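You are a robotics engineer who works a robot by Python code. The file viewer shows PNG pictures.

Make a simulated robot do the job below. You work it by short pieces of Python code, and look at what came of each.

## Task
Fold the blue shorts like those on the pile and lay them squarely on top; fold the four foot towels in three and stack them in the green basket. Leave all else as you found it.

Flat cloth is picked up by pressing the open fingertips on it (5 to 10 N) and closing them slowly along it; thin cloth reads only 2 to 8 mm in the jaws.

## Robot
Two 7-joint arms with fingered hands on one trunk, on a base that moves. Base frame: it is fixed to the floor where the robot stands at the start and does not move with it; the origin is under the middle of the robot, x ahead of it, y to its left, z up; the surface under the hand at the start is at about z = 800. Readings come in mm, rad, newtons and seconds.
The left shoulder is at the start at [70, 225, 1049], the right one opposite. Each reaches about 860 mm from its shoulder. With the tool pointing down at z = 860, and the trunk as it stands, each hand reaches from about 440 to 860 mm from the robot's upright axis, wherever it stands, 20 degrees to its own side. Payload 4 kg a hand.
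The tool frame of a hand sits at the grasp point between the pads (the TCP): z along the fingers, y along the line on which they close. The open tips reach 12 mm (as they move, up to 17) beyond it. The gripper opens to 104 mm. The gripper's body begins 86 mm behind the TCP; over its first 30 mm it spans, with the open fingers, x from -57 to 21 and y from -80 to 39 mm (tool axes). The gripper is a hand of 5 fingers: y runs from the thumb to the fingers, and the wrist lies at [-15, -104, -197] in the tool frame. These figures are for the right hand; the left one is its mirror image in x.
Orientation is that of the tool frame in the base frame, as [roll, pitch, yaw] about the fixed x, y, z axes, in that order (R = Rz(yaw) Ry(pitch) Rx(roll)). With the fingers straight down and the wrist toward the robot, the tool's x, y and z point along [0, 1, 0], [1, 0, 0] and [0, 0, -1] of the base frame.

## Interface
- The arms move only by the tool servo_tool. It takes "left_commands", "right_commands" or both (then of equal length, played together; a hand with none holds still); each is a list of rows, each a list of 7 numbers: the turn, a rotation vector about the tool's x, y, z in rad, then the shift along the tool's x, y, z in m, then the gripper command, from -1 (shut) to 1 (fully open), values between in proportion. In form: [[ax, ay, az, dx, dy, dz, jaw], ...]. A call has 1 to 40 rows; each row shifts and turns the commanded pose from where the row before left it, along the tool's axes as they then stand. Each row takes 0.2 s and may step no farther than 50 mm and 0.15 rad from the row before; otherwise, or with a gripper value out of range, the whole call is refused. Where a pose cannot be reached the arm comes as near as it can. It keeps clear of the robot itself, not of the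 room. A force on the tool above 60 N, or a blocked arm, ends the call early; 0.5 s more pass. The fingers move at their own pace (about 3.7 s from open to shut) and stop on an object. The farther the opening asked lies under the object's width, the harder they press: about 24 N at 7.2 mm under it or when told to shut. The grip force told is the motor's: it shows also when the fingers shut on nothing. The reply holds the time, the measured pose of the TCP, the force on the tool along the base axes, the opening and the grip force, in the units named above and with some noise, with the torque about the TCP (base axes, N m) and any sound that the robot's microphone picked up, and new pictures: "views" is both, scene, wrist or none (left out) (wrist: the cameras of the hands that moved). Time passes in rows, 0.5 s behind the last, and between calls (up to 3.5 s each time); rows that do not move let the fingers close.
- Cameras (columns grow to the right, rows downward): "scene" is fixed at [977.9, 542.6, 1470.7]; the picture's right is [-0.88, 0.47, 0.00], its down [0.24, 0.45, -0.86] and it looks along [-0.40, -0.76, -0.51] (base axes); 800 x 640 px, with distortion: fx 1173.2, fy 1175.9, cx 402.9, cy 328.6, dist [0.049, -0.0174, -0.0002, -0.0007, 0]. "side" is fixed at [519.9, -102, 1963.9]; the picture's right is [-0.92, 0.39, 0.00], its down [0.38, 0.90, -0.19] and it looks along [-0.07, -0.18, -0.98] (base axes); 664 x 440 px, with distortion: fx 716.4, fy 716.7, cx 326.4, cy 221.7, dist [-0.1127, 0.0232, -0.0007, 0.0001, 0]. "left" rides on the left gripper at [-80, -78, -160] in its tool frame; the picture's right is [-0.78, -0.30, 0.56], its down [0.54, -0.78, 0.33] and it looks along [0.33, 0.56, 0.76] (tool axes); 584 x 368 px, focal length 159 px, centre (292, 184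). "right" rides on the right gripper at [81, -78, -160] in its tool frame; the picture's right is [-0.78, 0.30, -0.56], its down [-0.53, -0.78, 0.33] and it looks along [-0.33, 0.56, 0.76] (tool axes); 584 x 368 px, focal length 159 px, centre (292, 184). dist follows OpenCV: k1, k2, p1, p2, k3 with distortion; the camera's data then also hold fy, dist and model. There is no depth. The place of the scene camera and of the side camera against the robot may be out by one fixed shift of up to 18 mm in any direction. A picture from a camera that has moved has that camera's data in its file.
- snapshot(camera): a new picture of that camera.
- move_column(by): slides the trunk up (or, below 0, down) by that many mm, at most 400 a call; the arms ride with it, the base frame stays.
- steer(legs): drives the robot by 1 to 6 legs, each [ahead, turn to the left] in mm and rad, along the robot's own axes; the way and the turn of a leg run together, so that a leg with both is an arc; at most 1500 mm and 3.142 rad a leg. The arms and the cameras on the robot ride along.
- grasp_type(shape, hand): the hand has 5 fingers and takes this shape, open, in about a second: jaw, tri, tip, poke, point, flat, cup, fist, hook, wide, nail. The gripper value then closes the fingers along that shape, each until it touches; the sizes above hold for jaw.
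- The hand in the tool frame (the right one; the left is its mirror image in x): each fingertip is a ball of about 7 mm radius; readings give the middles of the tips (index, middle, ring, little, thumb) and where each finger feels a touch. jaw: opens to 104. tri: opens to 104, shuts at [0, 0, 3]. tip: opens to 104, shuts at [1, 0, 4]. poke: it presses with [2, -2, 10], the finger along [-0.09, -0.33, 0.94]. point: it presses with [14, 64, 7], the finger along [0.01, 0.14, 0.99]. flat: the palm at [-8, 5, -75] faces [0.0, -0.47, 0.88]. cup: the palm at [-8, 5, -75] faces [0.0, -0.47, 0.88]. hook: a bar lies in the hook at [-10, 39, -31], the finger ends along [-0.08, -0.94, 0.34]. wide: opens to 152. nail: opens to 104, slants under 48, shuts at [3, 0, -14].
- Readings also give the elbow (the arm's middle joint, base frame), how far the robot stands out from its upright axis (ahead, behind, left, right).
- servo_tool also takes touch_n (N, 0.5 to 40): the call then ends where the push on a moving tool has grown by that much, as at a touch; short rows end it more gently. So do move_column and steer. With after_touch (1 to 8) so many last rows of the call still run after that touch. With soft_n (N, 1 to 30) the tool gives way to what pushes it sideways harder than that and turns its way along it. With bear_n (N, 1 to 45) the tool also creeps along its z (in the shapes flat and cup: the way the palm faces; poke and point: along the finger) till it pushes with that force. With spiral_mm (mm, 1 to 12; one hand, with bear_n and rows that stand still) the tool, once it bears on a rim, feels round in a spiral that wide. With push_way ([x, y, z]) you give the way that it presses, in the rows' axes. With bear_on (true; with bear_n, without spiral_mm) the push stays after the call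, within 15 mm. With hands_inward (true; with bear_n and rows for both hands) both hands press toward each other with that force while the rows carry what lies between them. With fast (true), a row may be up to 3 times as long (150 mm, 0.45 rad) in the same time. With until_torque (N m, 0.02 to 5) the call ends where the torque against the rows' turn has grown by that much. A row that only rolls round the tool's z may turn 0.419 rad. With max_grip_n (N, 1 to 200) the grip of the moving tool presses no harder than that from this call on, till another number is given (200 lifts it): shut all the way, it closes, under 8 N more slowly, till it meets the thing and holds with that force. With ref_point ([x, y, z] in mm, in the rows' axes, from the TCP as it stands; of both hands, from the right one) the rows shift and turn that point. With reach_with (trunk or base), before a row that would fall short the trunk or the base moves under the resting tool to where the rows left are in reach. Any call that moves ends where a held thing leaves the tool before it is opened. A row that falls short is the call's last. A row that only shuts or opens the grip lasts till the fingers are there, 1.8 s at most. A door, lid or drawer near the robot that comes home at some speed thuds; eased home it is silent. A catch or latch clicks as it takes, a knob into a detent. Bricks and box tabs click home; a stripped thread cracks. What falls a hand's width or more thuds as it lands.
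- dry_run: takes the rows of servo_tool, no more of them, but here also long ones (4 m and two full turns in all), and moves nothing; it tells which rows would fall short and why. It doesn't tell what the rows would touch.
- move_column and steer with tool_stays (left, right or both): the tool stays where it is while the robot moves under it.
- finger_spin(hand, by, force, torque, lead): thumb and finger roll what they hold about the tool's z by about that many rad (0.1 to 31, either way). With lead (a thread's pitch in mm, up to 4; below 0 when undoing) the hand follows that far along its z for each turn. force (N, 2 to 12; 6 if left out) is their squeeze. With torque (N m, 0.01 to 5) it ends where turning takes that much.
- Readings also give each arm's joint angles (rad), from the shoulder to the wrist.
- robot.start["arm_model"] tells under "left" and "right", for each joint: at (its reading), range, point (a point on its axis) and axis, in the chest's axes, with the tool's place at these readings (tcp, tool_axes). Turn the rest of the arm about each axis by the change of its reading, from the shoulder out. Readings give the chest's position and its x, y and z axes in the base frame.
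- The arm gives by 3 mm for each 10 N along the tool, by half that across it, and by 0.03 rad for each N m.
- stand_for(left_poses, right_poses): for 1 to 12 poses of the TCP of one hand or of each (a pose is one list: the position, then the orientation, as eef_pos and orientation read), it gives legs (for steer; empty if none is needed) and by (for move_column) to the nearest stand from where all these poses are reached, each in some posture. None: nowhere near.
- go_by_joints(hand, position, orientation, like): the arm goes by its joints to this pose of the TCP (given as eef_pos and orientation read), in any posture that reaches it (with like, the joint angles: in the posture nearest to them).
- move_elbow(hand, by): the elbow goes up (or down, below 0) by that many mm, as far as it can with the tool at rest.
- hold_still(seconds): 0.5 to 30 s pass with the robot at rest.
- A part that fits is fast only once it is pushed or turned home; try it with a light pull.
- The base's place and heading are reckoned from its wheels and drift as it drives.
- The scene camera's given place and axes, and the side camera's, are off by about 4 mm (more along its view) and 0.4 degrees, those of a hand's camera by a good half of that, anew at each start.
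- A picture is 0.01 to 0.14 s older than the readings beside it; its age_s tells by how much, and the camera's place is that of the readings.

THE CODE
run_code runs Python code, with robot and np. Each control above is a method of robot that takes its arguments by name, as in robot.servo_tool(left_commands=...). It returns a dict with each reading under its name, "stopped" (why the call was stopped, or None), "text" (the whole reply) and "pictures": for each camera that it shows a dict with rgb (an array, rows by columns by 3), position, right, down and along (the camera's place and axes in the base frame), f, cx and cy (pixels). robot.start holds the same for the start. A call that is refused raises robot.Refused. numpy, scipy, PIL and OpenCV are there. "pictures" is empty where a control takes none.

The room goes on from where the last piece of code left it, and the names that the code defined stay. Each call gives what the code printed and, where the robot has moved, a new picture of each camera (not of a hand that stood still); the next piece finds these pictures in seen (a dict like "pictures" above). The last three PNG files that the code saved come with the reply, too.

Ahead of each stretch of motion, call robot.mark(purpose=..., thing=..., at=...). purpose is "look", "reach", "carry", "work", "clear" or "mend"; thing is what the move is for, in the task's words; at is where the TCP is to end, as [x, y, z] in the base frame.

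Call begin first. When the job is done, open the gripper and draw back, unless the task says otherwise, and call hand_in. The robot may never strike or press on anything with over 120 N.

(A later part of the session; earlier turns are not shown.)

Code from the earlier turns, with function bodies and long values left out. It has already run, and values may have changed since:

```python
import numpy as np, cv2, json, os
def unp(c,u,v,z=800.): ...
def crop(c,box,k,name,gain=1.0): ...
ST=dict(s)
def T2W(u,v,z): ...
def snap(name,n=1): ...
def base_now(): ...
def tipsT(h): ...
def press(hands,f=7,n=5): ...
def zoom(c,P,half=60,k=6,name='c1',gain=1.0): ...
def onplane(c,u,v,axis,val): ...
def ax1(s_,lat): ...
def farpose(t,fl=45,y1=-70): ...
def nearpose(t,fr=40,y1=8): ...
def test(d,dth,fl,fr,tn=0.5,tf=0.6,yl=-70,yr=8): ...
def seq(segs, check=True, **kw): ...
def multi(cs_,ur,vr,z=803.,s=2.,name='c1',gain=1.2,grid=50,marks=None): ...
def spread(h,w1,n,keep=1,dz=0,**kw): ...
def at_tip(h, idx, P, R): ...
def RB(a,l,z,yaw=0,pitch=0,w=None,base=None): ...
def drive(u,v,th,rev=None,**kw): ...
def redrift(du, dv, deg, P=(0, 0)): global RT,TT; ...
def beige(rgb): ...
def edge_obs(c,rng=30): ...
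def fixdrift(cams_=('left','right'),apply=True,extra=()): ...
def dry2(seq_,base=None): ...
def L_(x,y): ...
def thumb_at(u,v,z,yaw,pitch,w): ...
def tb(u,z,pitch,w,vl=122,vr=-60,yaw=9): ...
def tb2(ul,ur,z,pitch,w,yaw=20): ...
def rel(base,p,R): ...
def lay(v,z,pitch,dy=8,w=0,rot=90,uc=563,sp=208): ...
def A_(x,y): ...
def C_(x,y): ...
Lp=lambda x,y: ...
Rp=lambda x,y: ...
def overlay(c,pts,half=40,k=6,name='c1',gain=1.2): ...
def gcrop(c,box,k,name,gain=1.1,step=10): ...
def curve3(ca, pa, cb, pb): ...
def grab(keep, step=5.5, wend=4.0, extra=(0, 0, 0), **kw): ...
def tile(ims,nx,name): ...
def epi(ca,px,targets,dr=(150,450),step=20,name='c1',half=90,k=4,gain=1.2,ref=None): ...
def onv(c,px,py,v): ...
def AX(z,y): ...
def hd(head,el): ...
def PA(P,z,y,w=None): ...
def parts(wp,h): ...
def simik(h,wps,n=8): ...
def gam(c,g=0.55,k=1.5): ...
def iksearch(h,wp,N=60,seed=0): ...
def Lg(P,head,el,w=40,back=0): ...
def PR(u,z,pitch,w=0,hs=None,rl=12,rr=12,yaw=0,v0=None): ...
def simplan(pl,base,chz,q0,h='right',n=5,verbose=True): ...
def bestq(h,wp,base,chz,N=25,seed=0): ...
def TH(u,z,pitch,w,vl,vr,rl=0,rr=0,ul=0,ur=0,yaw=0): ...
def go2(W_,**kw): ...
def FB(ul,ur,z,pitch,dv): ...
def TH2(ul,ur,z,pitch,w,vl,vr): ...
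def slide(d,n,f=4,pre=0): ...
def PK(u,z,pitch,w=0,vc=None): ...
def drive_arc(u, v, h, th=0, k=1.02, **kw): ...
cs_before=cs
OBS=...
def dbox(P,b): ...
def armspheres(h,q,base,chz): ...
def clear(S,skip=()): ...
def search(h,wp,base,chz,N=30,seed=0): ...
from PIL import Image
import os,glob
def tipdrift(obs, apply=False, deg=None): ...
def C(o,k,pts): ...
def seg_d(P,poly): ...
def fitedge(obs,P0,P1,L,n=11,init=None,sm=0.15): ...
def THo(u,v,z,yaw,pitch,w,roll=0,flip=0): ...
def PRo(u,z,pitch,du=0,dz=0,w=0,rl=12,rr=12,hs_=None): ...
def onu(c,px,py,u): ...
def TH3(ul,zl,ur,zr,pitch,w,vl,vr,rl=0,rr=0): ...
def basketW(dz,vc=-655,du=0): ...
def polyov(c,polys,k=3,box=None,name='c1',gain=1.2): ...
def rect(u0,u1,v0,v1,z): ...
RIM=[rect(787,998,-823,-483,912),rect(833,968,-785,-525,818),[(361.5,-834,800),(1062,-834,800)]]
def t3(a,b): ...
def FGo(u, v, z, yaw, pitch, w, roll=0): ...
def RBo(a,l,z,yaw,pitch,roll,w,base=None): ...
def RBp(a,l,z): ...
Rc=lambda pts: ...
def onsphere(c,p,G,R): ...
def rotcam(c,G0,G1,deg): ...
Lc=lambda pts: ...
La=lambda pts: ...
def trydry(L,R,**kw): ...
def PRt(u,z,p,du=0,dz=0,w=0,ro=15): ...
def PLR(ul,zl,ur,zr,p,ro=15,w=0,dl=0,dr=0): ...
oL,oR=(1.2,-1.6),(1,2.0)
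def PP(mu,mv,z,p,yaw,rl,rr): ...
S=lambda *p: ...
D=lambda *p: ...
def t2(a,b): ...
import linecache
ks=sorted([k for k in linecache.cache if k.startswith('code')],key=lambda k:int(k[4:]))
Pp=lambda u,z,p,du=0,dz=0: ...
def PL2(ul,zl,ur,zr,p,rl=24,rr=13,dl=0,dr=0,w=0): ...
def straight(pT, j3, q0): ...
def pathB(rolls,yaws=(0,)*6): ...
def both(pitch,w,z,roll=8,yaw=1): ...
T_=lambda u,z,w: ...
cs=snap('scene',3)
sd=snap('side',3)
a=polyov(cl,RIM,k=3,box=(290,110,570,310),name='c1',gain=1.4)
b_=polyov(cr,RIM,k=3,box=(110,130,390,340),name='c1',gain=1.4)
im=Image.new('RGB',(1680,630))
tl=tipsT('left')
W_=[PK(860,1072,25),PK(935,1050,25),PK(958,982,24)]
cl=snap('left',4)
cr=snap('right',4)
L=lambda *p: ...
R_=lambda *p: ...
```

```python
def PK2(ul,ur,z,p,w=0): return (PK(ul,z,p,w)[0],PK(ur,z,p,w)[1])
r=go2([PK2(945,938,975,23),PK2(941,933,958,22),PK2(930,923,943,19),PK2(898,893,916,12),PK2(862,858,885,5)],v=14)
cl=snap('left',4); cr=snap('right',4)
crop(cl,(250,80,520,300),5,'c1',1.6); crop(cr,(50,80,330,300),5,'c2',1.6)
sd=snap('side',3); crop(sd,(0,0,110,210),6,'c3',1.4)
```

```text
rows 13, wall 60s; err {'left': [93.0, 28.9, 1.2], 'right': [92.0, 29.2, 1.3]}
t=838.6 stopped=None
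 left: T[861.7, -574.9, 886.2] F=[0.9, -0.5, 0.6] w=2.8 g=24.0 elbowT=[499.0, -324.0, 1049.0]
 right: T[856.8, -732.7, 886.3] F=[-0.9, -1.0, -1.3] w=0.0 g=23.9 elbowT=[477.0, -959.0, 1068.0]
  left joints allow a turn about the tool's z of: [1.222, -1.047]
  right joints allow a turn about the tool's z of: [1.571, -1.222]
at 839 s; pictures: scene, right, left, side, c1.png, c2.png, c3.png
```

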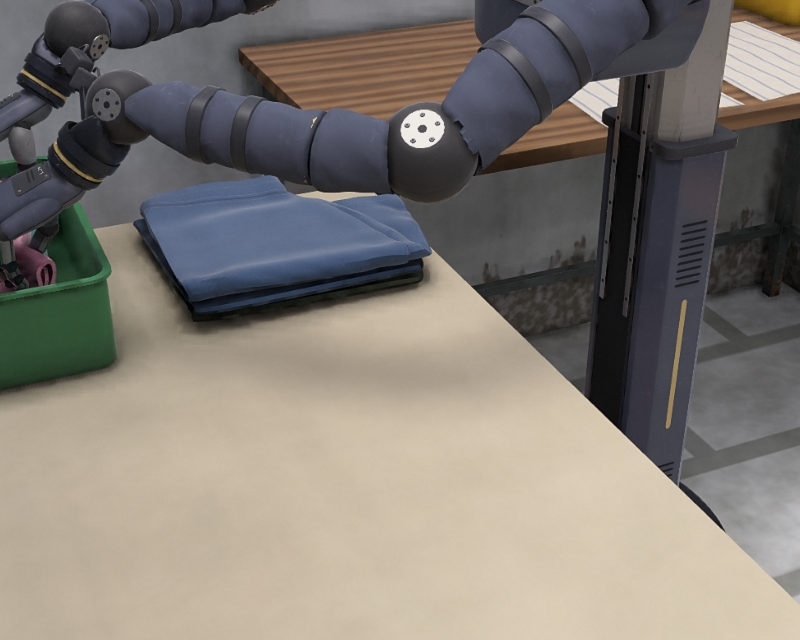

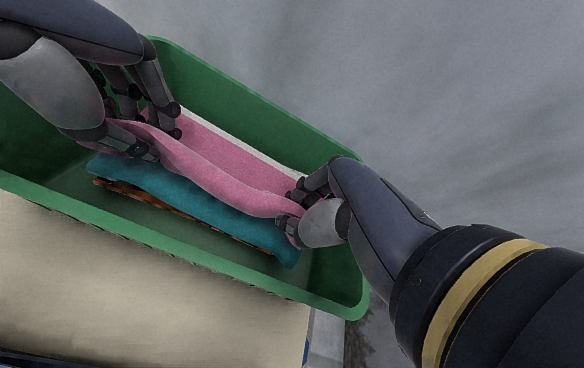

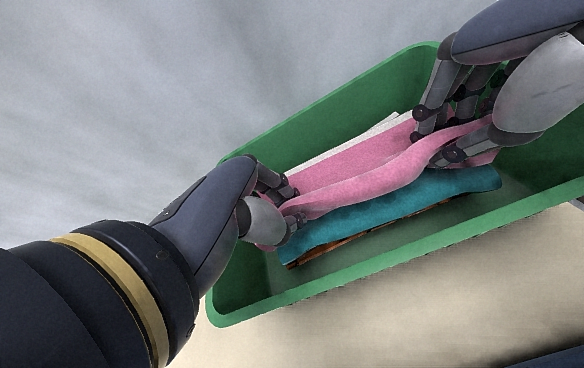

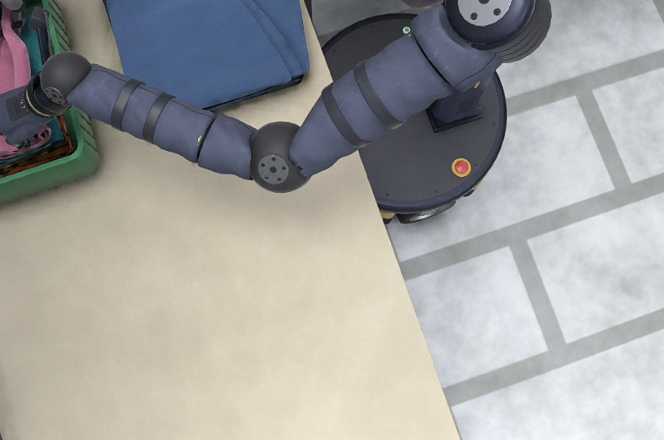

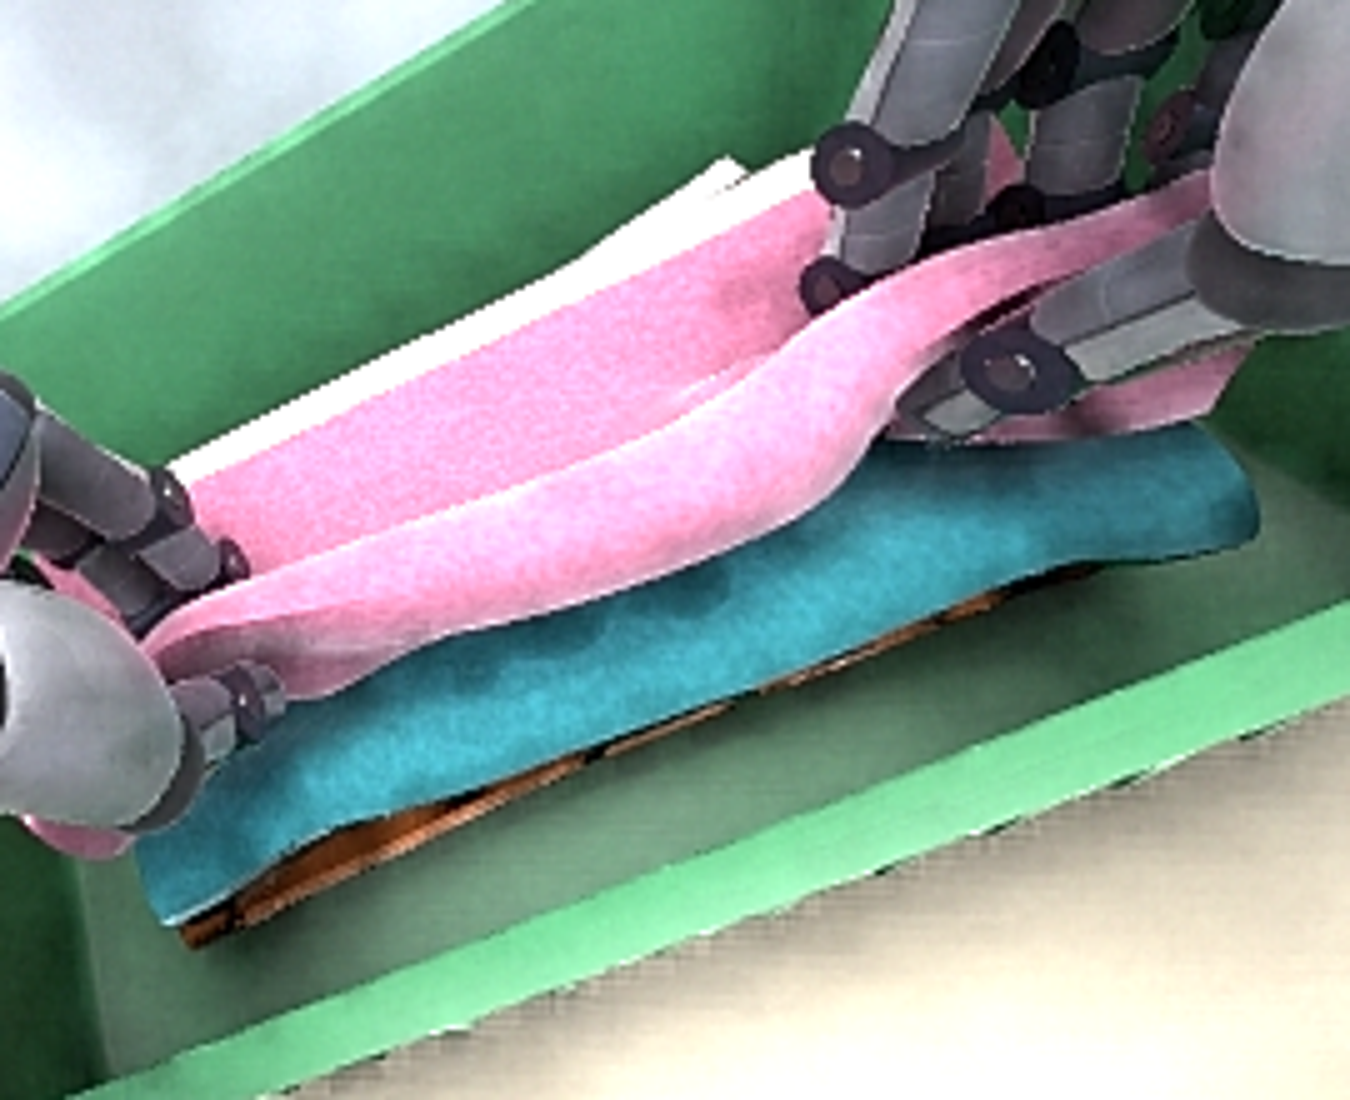

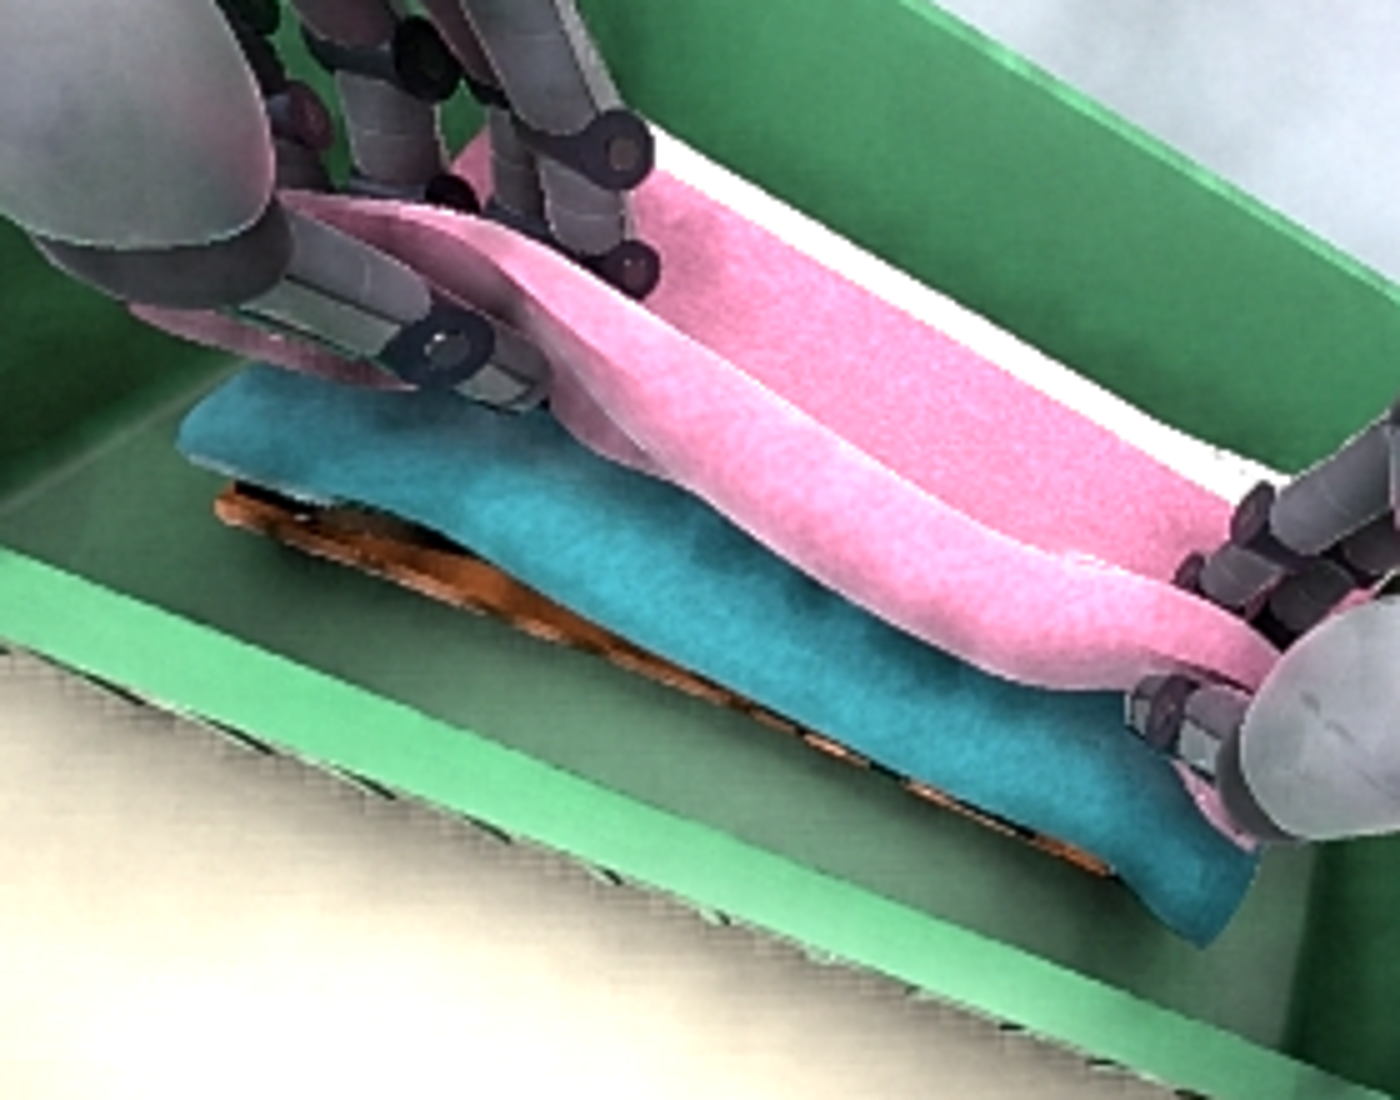

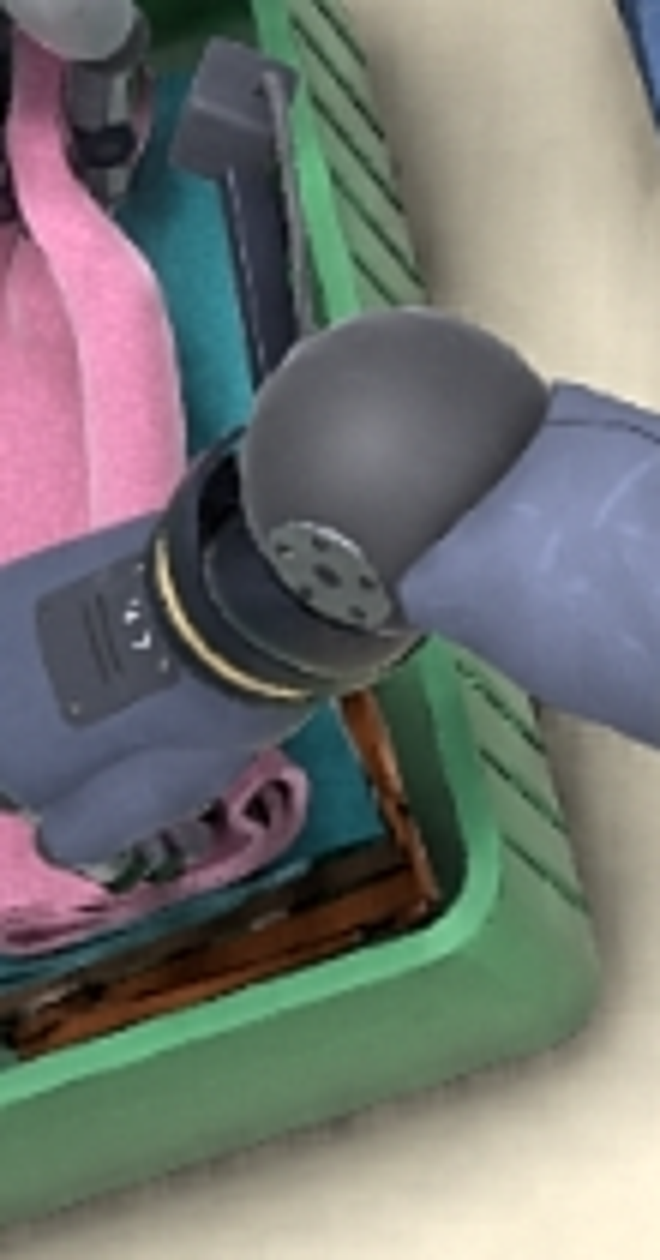

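```python
L=lambda *p:np.array(C((250,80),5,[p])[0])-oL; R_=lambda *p:np.array(C((50,80),5,[p])[0])-oR
print('teal near left',t3(L(168,925),R_(178,447)))
print('teal near right',t3(L(1255,537),R_(1203,947)))
for z in (880,890,900):
    print(z,[np.round(unp(cl,*L(*p),z)).tolist() for p in [(170,467),(400,350),(560,272),(808,148)]],[np.round(unp(cr,*R_(*p),z)).tolist() for p in [(652,122),(900,272),(1200,440)]])
Ds=lambda *p:C((0,0),6,[p])[0]
print([np.round(unp(sd,*Ds(*p),z)).tolist() for p,z in [((305,790),895),((385,835),850),((0,945),875)]])
```

```text
teal near left ([820.0, -531.8, 857.0], 0.7)
teal near right ([808.0, -764.2, 857.6], 0.3)
880 [[935.0, -574.0, 880.0], [933.0, -650.0, 880.0], [931.0, -697.0, 880.0], [929.0, -764.0, 880.0]] [[940.0, -544.0, 880.0], [934.0, -618.0, 880.0], [932.0, -715.0, 880.0]]
890 [[925.0, -576.0, 890.0], [923.0, -648.0, 890.0], [921.0, -693.0, 890.0], [919.0, -755.0, 890.0]] [[929.0, -553.0, 890.0], [924.0, -622.0, 890.0], [922.0, -713.0, 890.0]]
900 [[915.0, -579.0, 900.0], [914.0, -646.0, 900.0], [912.0, -688.0, 900.0], [910.0, -747.0, 900.0]] [[919.0, -561.0, 900.0], [914.0, -626.0, 900.0], [912.0, -712.0, 900.0]]
[[826.0, -539.0, 895.0], [821.0, -539.0, 850.0], [923.0, -533.0, 875.0]]
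at 839 s; pictures: none, as the robot has not moved
```

```python
r=go2([PK2(890,886,922,12),PK2(925,920,960,19),PK2(950,944,980,22),PK2(955,949,964,22),PK2(945,940,945,19),PK2(914,910,917,12),PK2(881,878,887,5)],v=17)
cl=snap('left',4); cr=snap('right',4)
crop(cl,(250,80,520,300),5,'c1',1.6); crop(cr,(50,80,330,300),5,'c2',1.6)
sd=snap('side',3); crop(sd,(0,0,110,210),6,'c3',1.4)
```

```text
rows 17, wall 63s; err {'left': [93.6, 28.6, -0.1], 'right': [92.7, 28.9, 0.0]}
t=843.2 stopped=None
 left: T[881.3, -575.3, 886.9] F=[-0.8, -1.7, 1.1] w=1.2 g=23.9 elbowT=[507.0, -339.0, 1061.0]
 right: T[877.5, -733.0, 887.0] F=[-1.0, 1.0, -1.2] w=0.0 g=23.8 elbowT=[486.0, -945.0, 1071.0]
  left joints allow a turn about the tool's z of: [1.047, -0.873]
  right joints allow a turn about the tool's z of: [1.396, -1.047]
at 843 s; pictures: scene, right, left, side, c1.png, c2.png, c3.png
```

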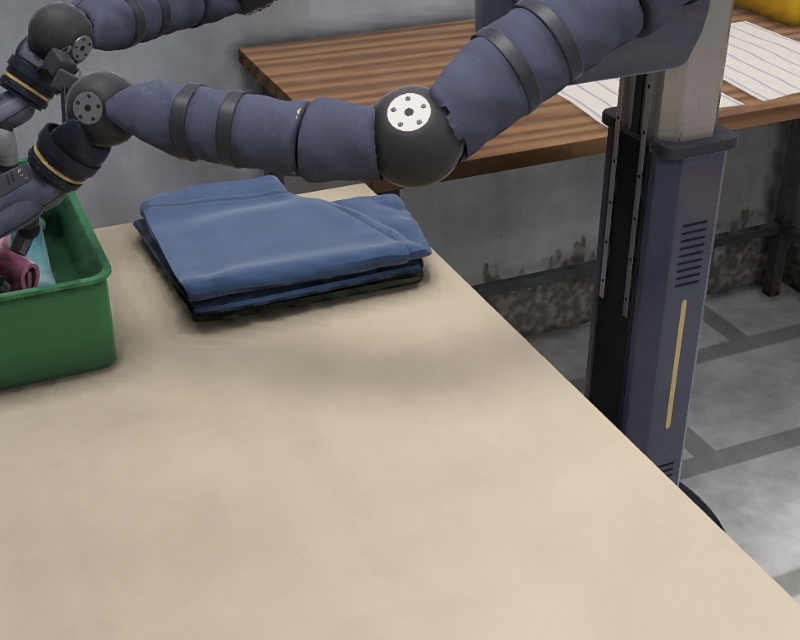

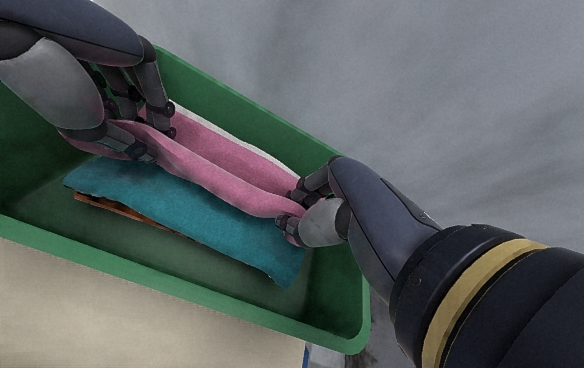

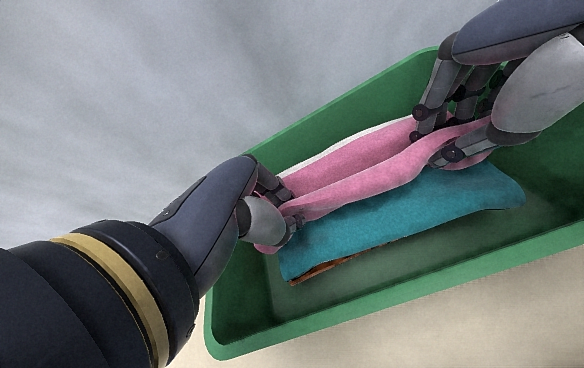

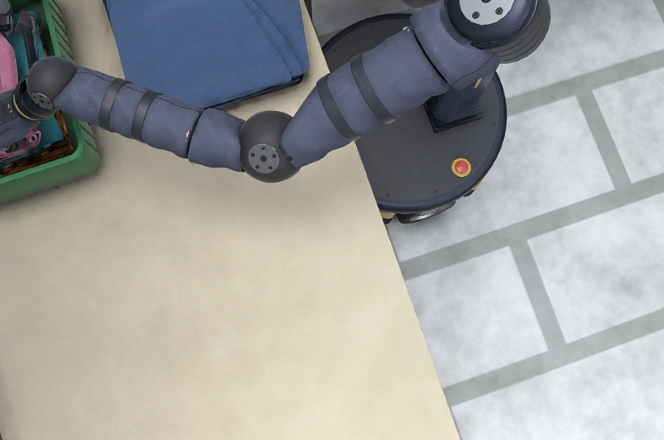

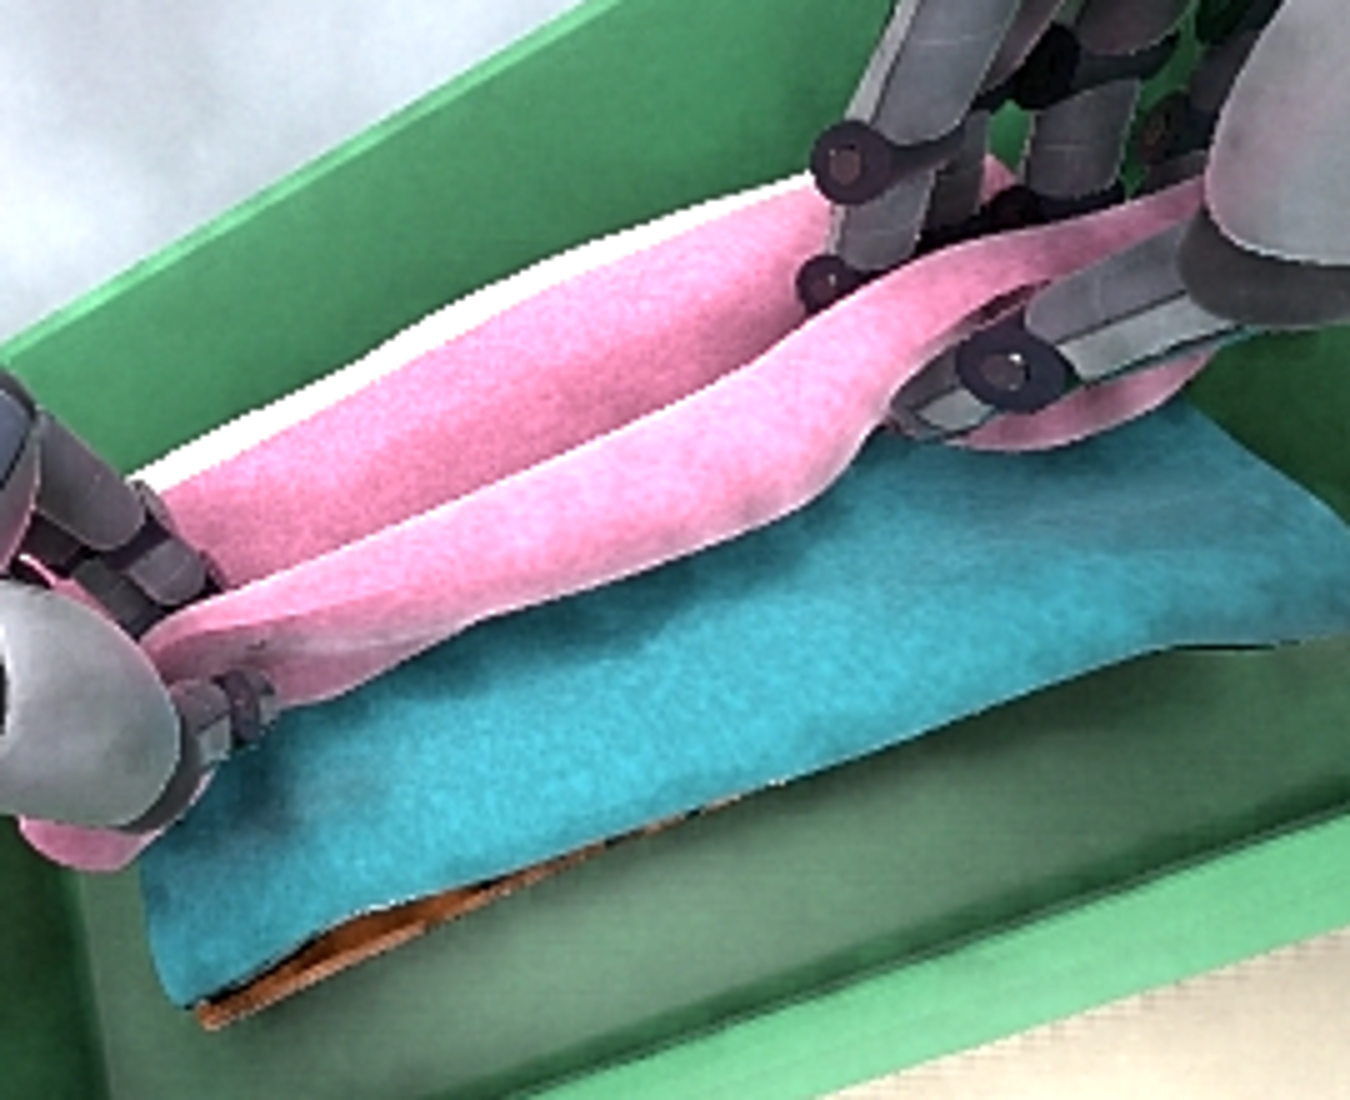

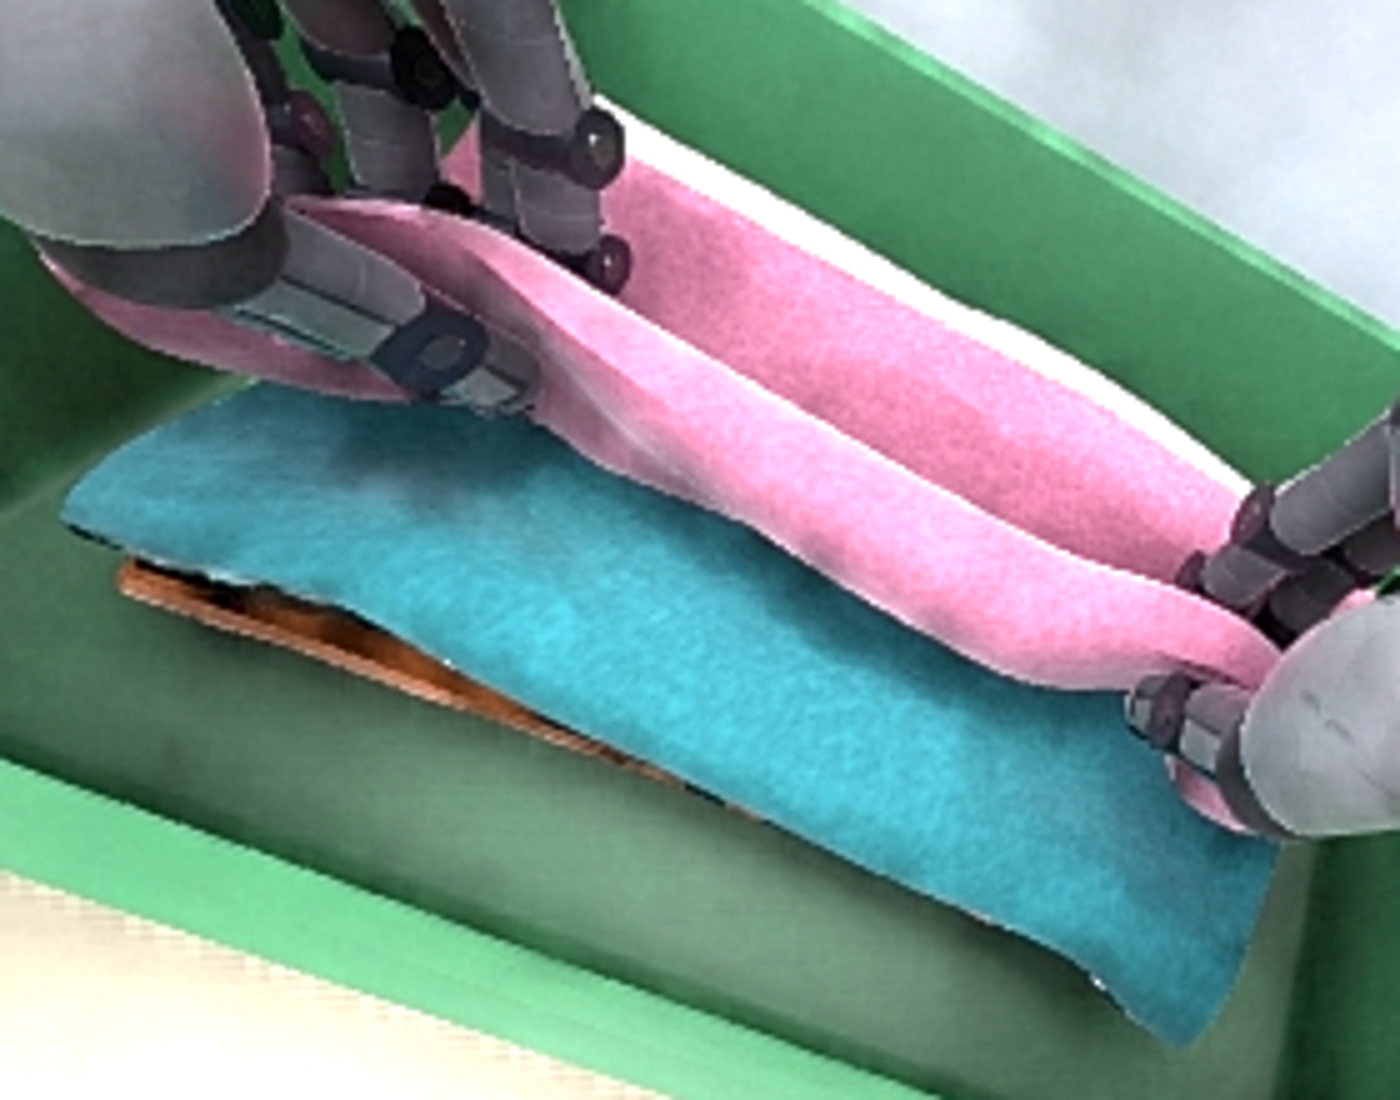

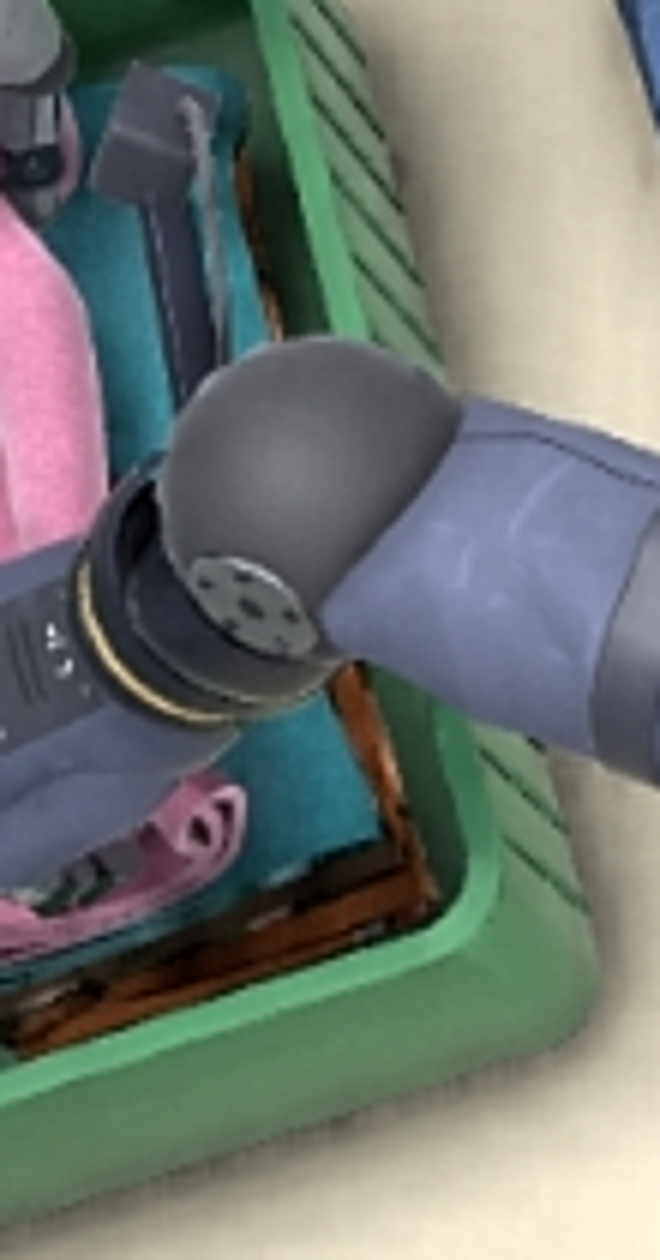

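```python
robot.mark(purpose='clear',thing='pink foot towel',at=T2W(870,-654,1000).round().tolist())
r=seq([(*PK2(875,872,893,5,w=22),5),(*PK2(869,866,898,5,w=64),8),(*PK2(870,867,932,5,w=64),2),(*PK2(870,867,1000,8,w=64),3)])
cl=snap('left',4); cr=snap('right',4)
crop(cl,(270,120,500,300),6,'c1',1.4); crop(cr,(85,120,315,300),6,'c2',1.4)
```

```text
wall 54s
t=849.3 stopped=None
 left: T[869.9, -574.6, 999.5] F=[-3.1, -0.8, -1.3] w=64.0 g=0.2 elbowT=[518.0, -318.0, 1093.0]
 right: T[867.5, -733.0, 1000.2] F=[-0.7, -1.0, -2.4] w=61.6 g=0.0 elbowT=[492.0, -968.0, 1112.0]
  left joints allow a turn about the tool's z of: [1.396, -1.222]
  right joints allow a turn about the tool's z of: [1.571, -1.396]
at 849 s; pictures: scene, right, left, side, c1.png, c2.png
```

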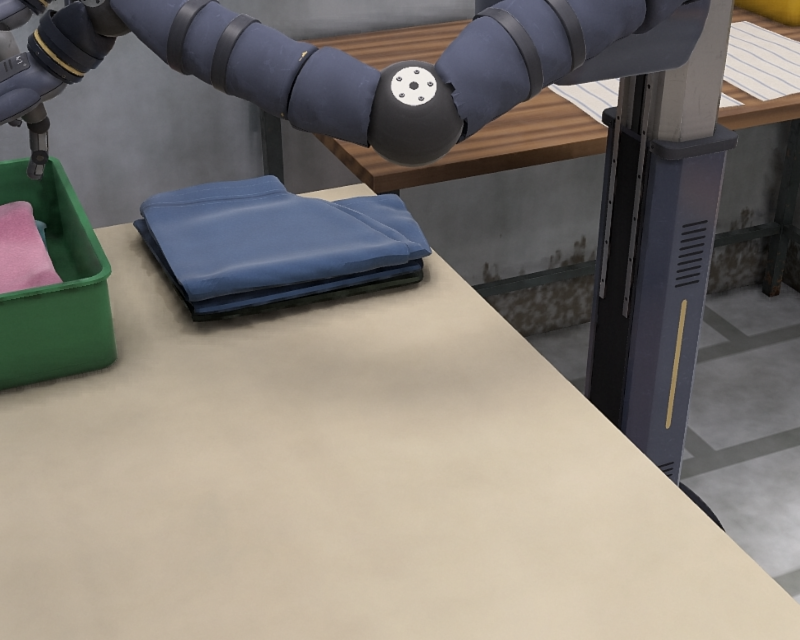

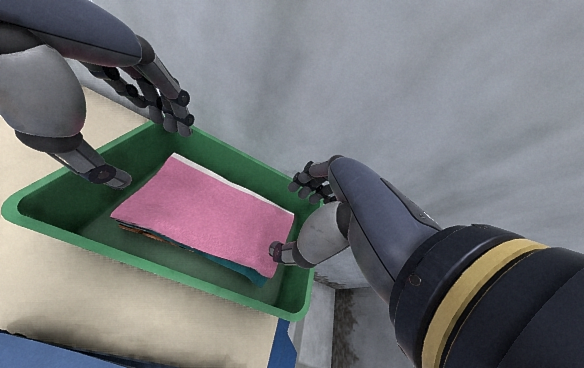

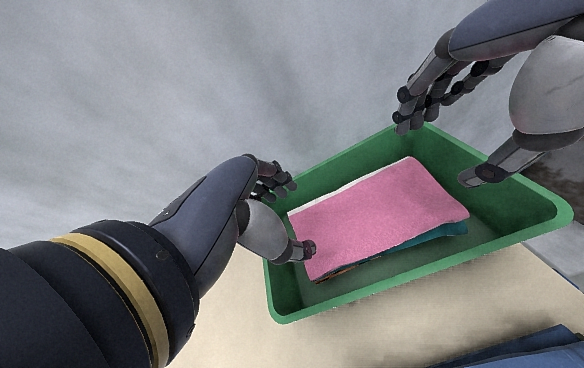

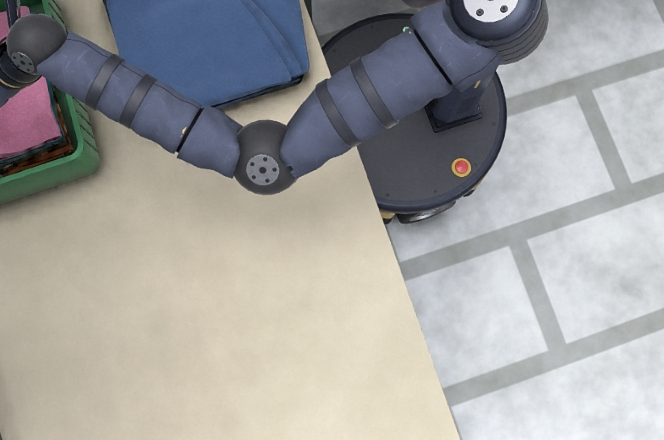

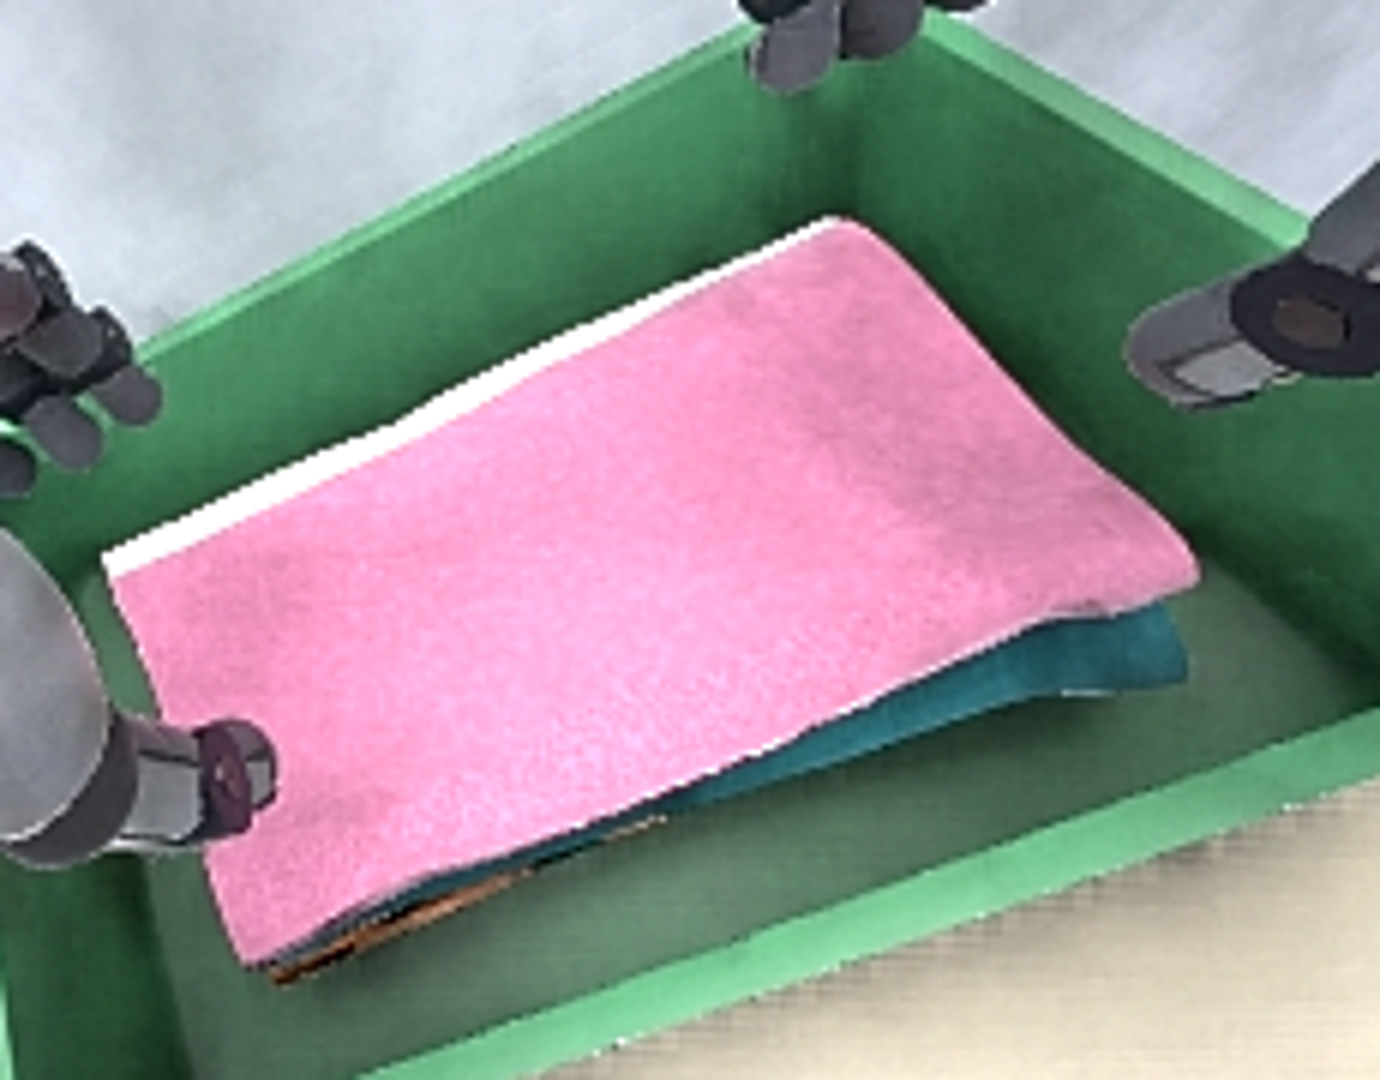

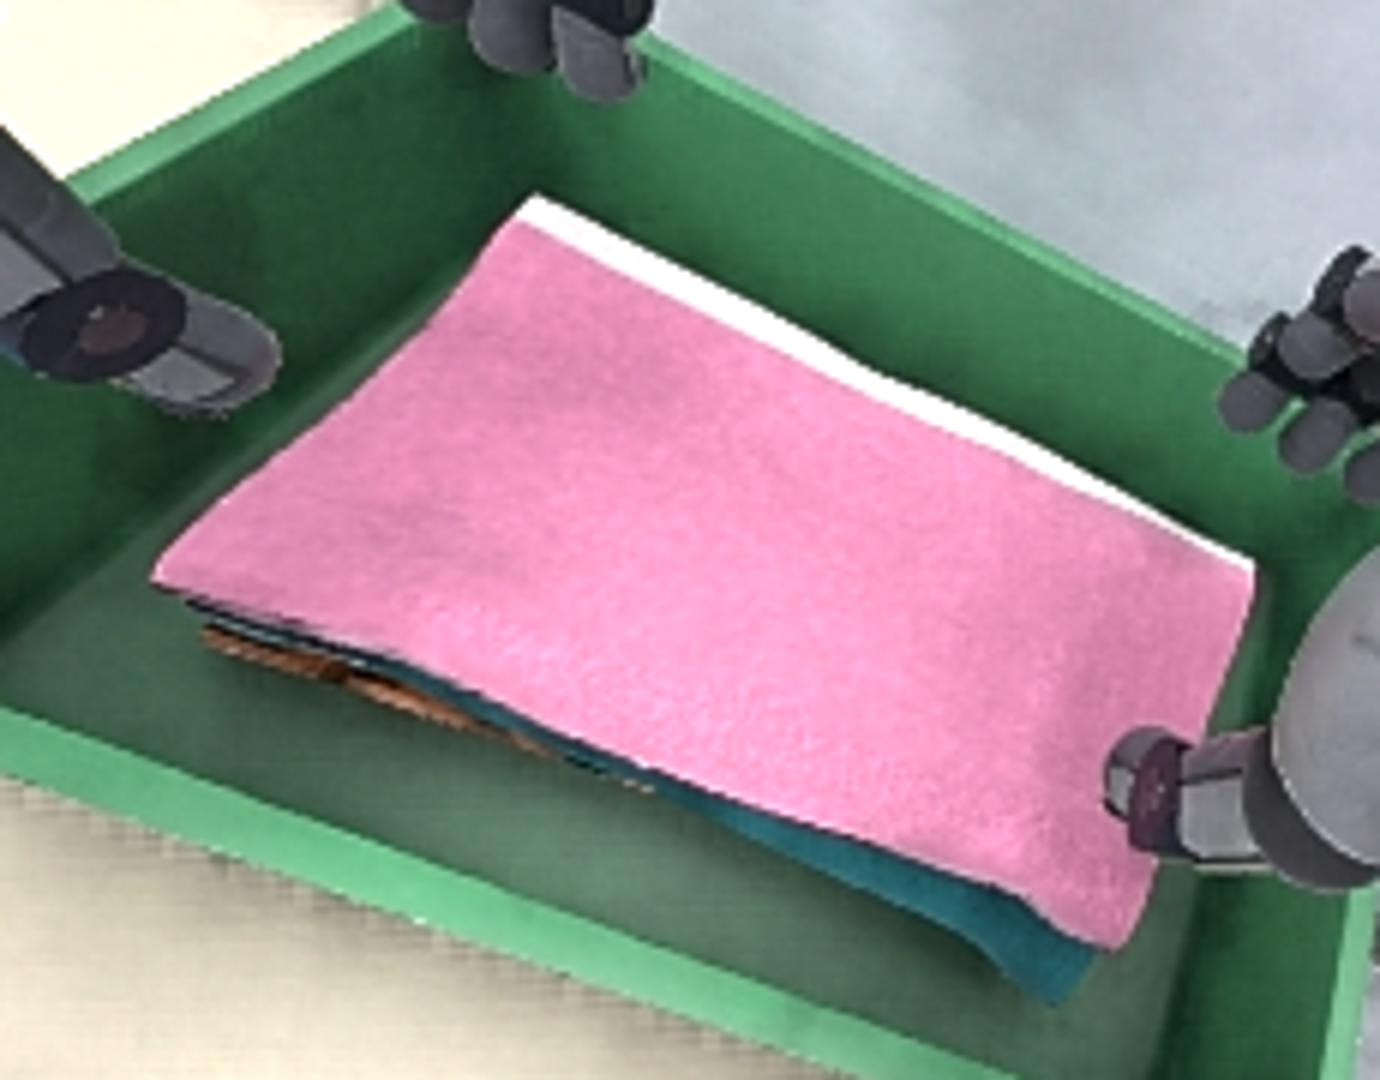

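```python
L=lambda *p:np.array(C((270,120),6,[p])[0])-oL; R_=lambda *p:np.array(C((85,120),6,[p])[0])-oR
print('pink far left',t3(L(102,555),R_(535,193)))
print('pink far right',t3(L(833,215),R_(1256,563)))
print('pink near left',t3(L(247,965),R_(152,580)))
print('pink near right',t3(L(1198,580),R_(1118,950)))
print('teal near right',t3(L(1186,678),R_(1053,1006)))
print(base_now(),ST['chest position'],ST['trunk travel left (down, up)'],ST['stands out'])
print(OBS)
```

```text
pink far left ([945.6, -526.0, 894.7], 0.4)
pink far right ([939.7, -773.2, 895.3], 0.2)
pink near left ([819.3, -530.9, 877.3], 0.3)
pink near right ([820.6, -770.2, 882.1], 0.2)
teal near right ([807.2, -763.8, 859.2], 0.1)
(np.float64(144.5), np.float64(-591.0), np.float64(0.39)) [48.7, -620.1, 1209.8] [-705.0, 235.0] [790.0, 270.0, 350.0, 460.0]
{'mainTop': ((361, 1062), (-834, 553), (765, 800)), 'mainFR': ((397, 431), (-808, -774), (0, 765)), 'mainRR': ((897, 932), (-810, -776), (0, 765)), 'mainRail': ((400, 930), (-808, -774), (160, 200)), 'sideTop': ((-1200, 350), (-1520, -848), (770, 800)), 'sideFL': ((281, 317), (-917, -883), (0, 772)), 'sideRL': ((281, 317), (-1500, -1464), (0, 772)), 'sideRail': ((281, 317), (-1500, -885), (160, 200)), 'sideRear': ((-1200, 317), (-1500, -1464), (160, 200)), 'floor': ((-3000, 3000), (-3000, 3000), (-100, 0)), 'wallR': ((-3000, 3000), (-1700, -1520), (0, 3000)), 'wallF': ((1062, 1300), (-3000, 3000), (0, 3000)), 'pile': ((375, 705), (-800, -515), (800, 866)), 'basket': ((778, 1008), (-834, -473), (800, 915))}
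at 849 s; pictures: none, as the robot has not moved
```

```python
import glob
print([(os.path.basename(f),Image.open(f).size) for f in sorted(glob.glob('/tmp/*.png'))])
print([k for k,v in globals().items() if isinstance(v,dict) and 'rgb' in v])
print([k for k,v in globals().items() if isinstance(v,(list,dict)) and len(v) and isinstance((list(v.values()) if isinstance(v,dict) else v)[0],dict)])
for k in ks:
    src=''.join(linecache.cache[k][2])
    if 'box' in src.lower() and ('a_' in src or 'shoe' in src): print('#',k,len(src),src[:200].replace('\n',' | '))
crop(cs_before,(280,0,800,200),2.8,'c1',1.3)
```

```text
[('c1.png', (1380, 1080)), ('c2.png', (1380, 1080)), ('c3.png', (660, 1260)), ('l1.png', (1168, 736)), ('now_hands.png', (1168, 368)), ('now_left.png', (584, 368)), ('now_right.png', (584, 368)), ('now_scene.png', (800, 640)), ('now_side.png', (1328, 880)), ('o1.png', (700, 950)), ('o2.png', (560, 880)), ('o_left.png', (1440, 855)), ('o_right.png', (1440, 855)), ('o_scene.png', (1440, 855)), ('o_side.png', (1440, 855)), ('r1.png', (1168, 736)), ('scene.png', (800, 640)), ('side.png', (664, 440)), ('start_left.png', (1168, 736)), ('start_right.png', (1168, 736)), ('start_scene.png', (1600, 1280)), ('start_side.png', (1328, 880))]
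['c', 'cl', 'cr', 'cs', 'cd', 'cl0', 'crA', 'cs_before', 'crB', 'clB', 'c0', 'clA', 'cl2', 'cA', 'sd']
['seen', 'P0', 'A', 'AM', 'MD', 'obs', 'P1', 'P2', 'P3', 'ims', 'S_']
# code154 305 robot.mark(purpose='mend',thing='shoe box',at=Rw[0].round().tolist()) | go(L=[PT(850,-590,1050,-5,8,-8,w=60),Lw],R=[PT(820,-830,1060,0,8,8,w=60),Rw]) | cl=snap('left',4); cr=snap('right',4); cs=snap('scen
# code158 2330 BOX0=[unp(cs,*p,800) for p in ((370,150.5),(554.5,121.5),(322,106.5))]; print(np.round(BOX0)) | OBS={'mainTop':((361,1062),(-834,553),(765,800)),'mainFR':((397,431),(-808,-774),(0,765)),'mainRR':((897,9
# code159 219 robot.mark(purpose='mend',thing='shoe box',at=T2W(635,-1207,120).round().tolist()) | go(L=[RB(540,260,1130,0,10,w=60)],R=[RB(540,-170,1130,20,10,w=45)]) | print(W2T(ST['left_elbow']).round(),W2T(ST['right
at 849 s; pictures: c1.png
```

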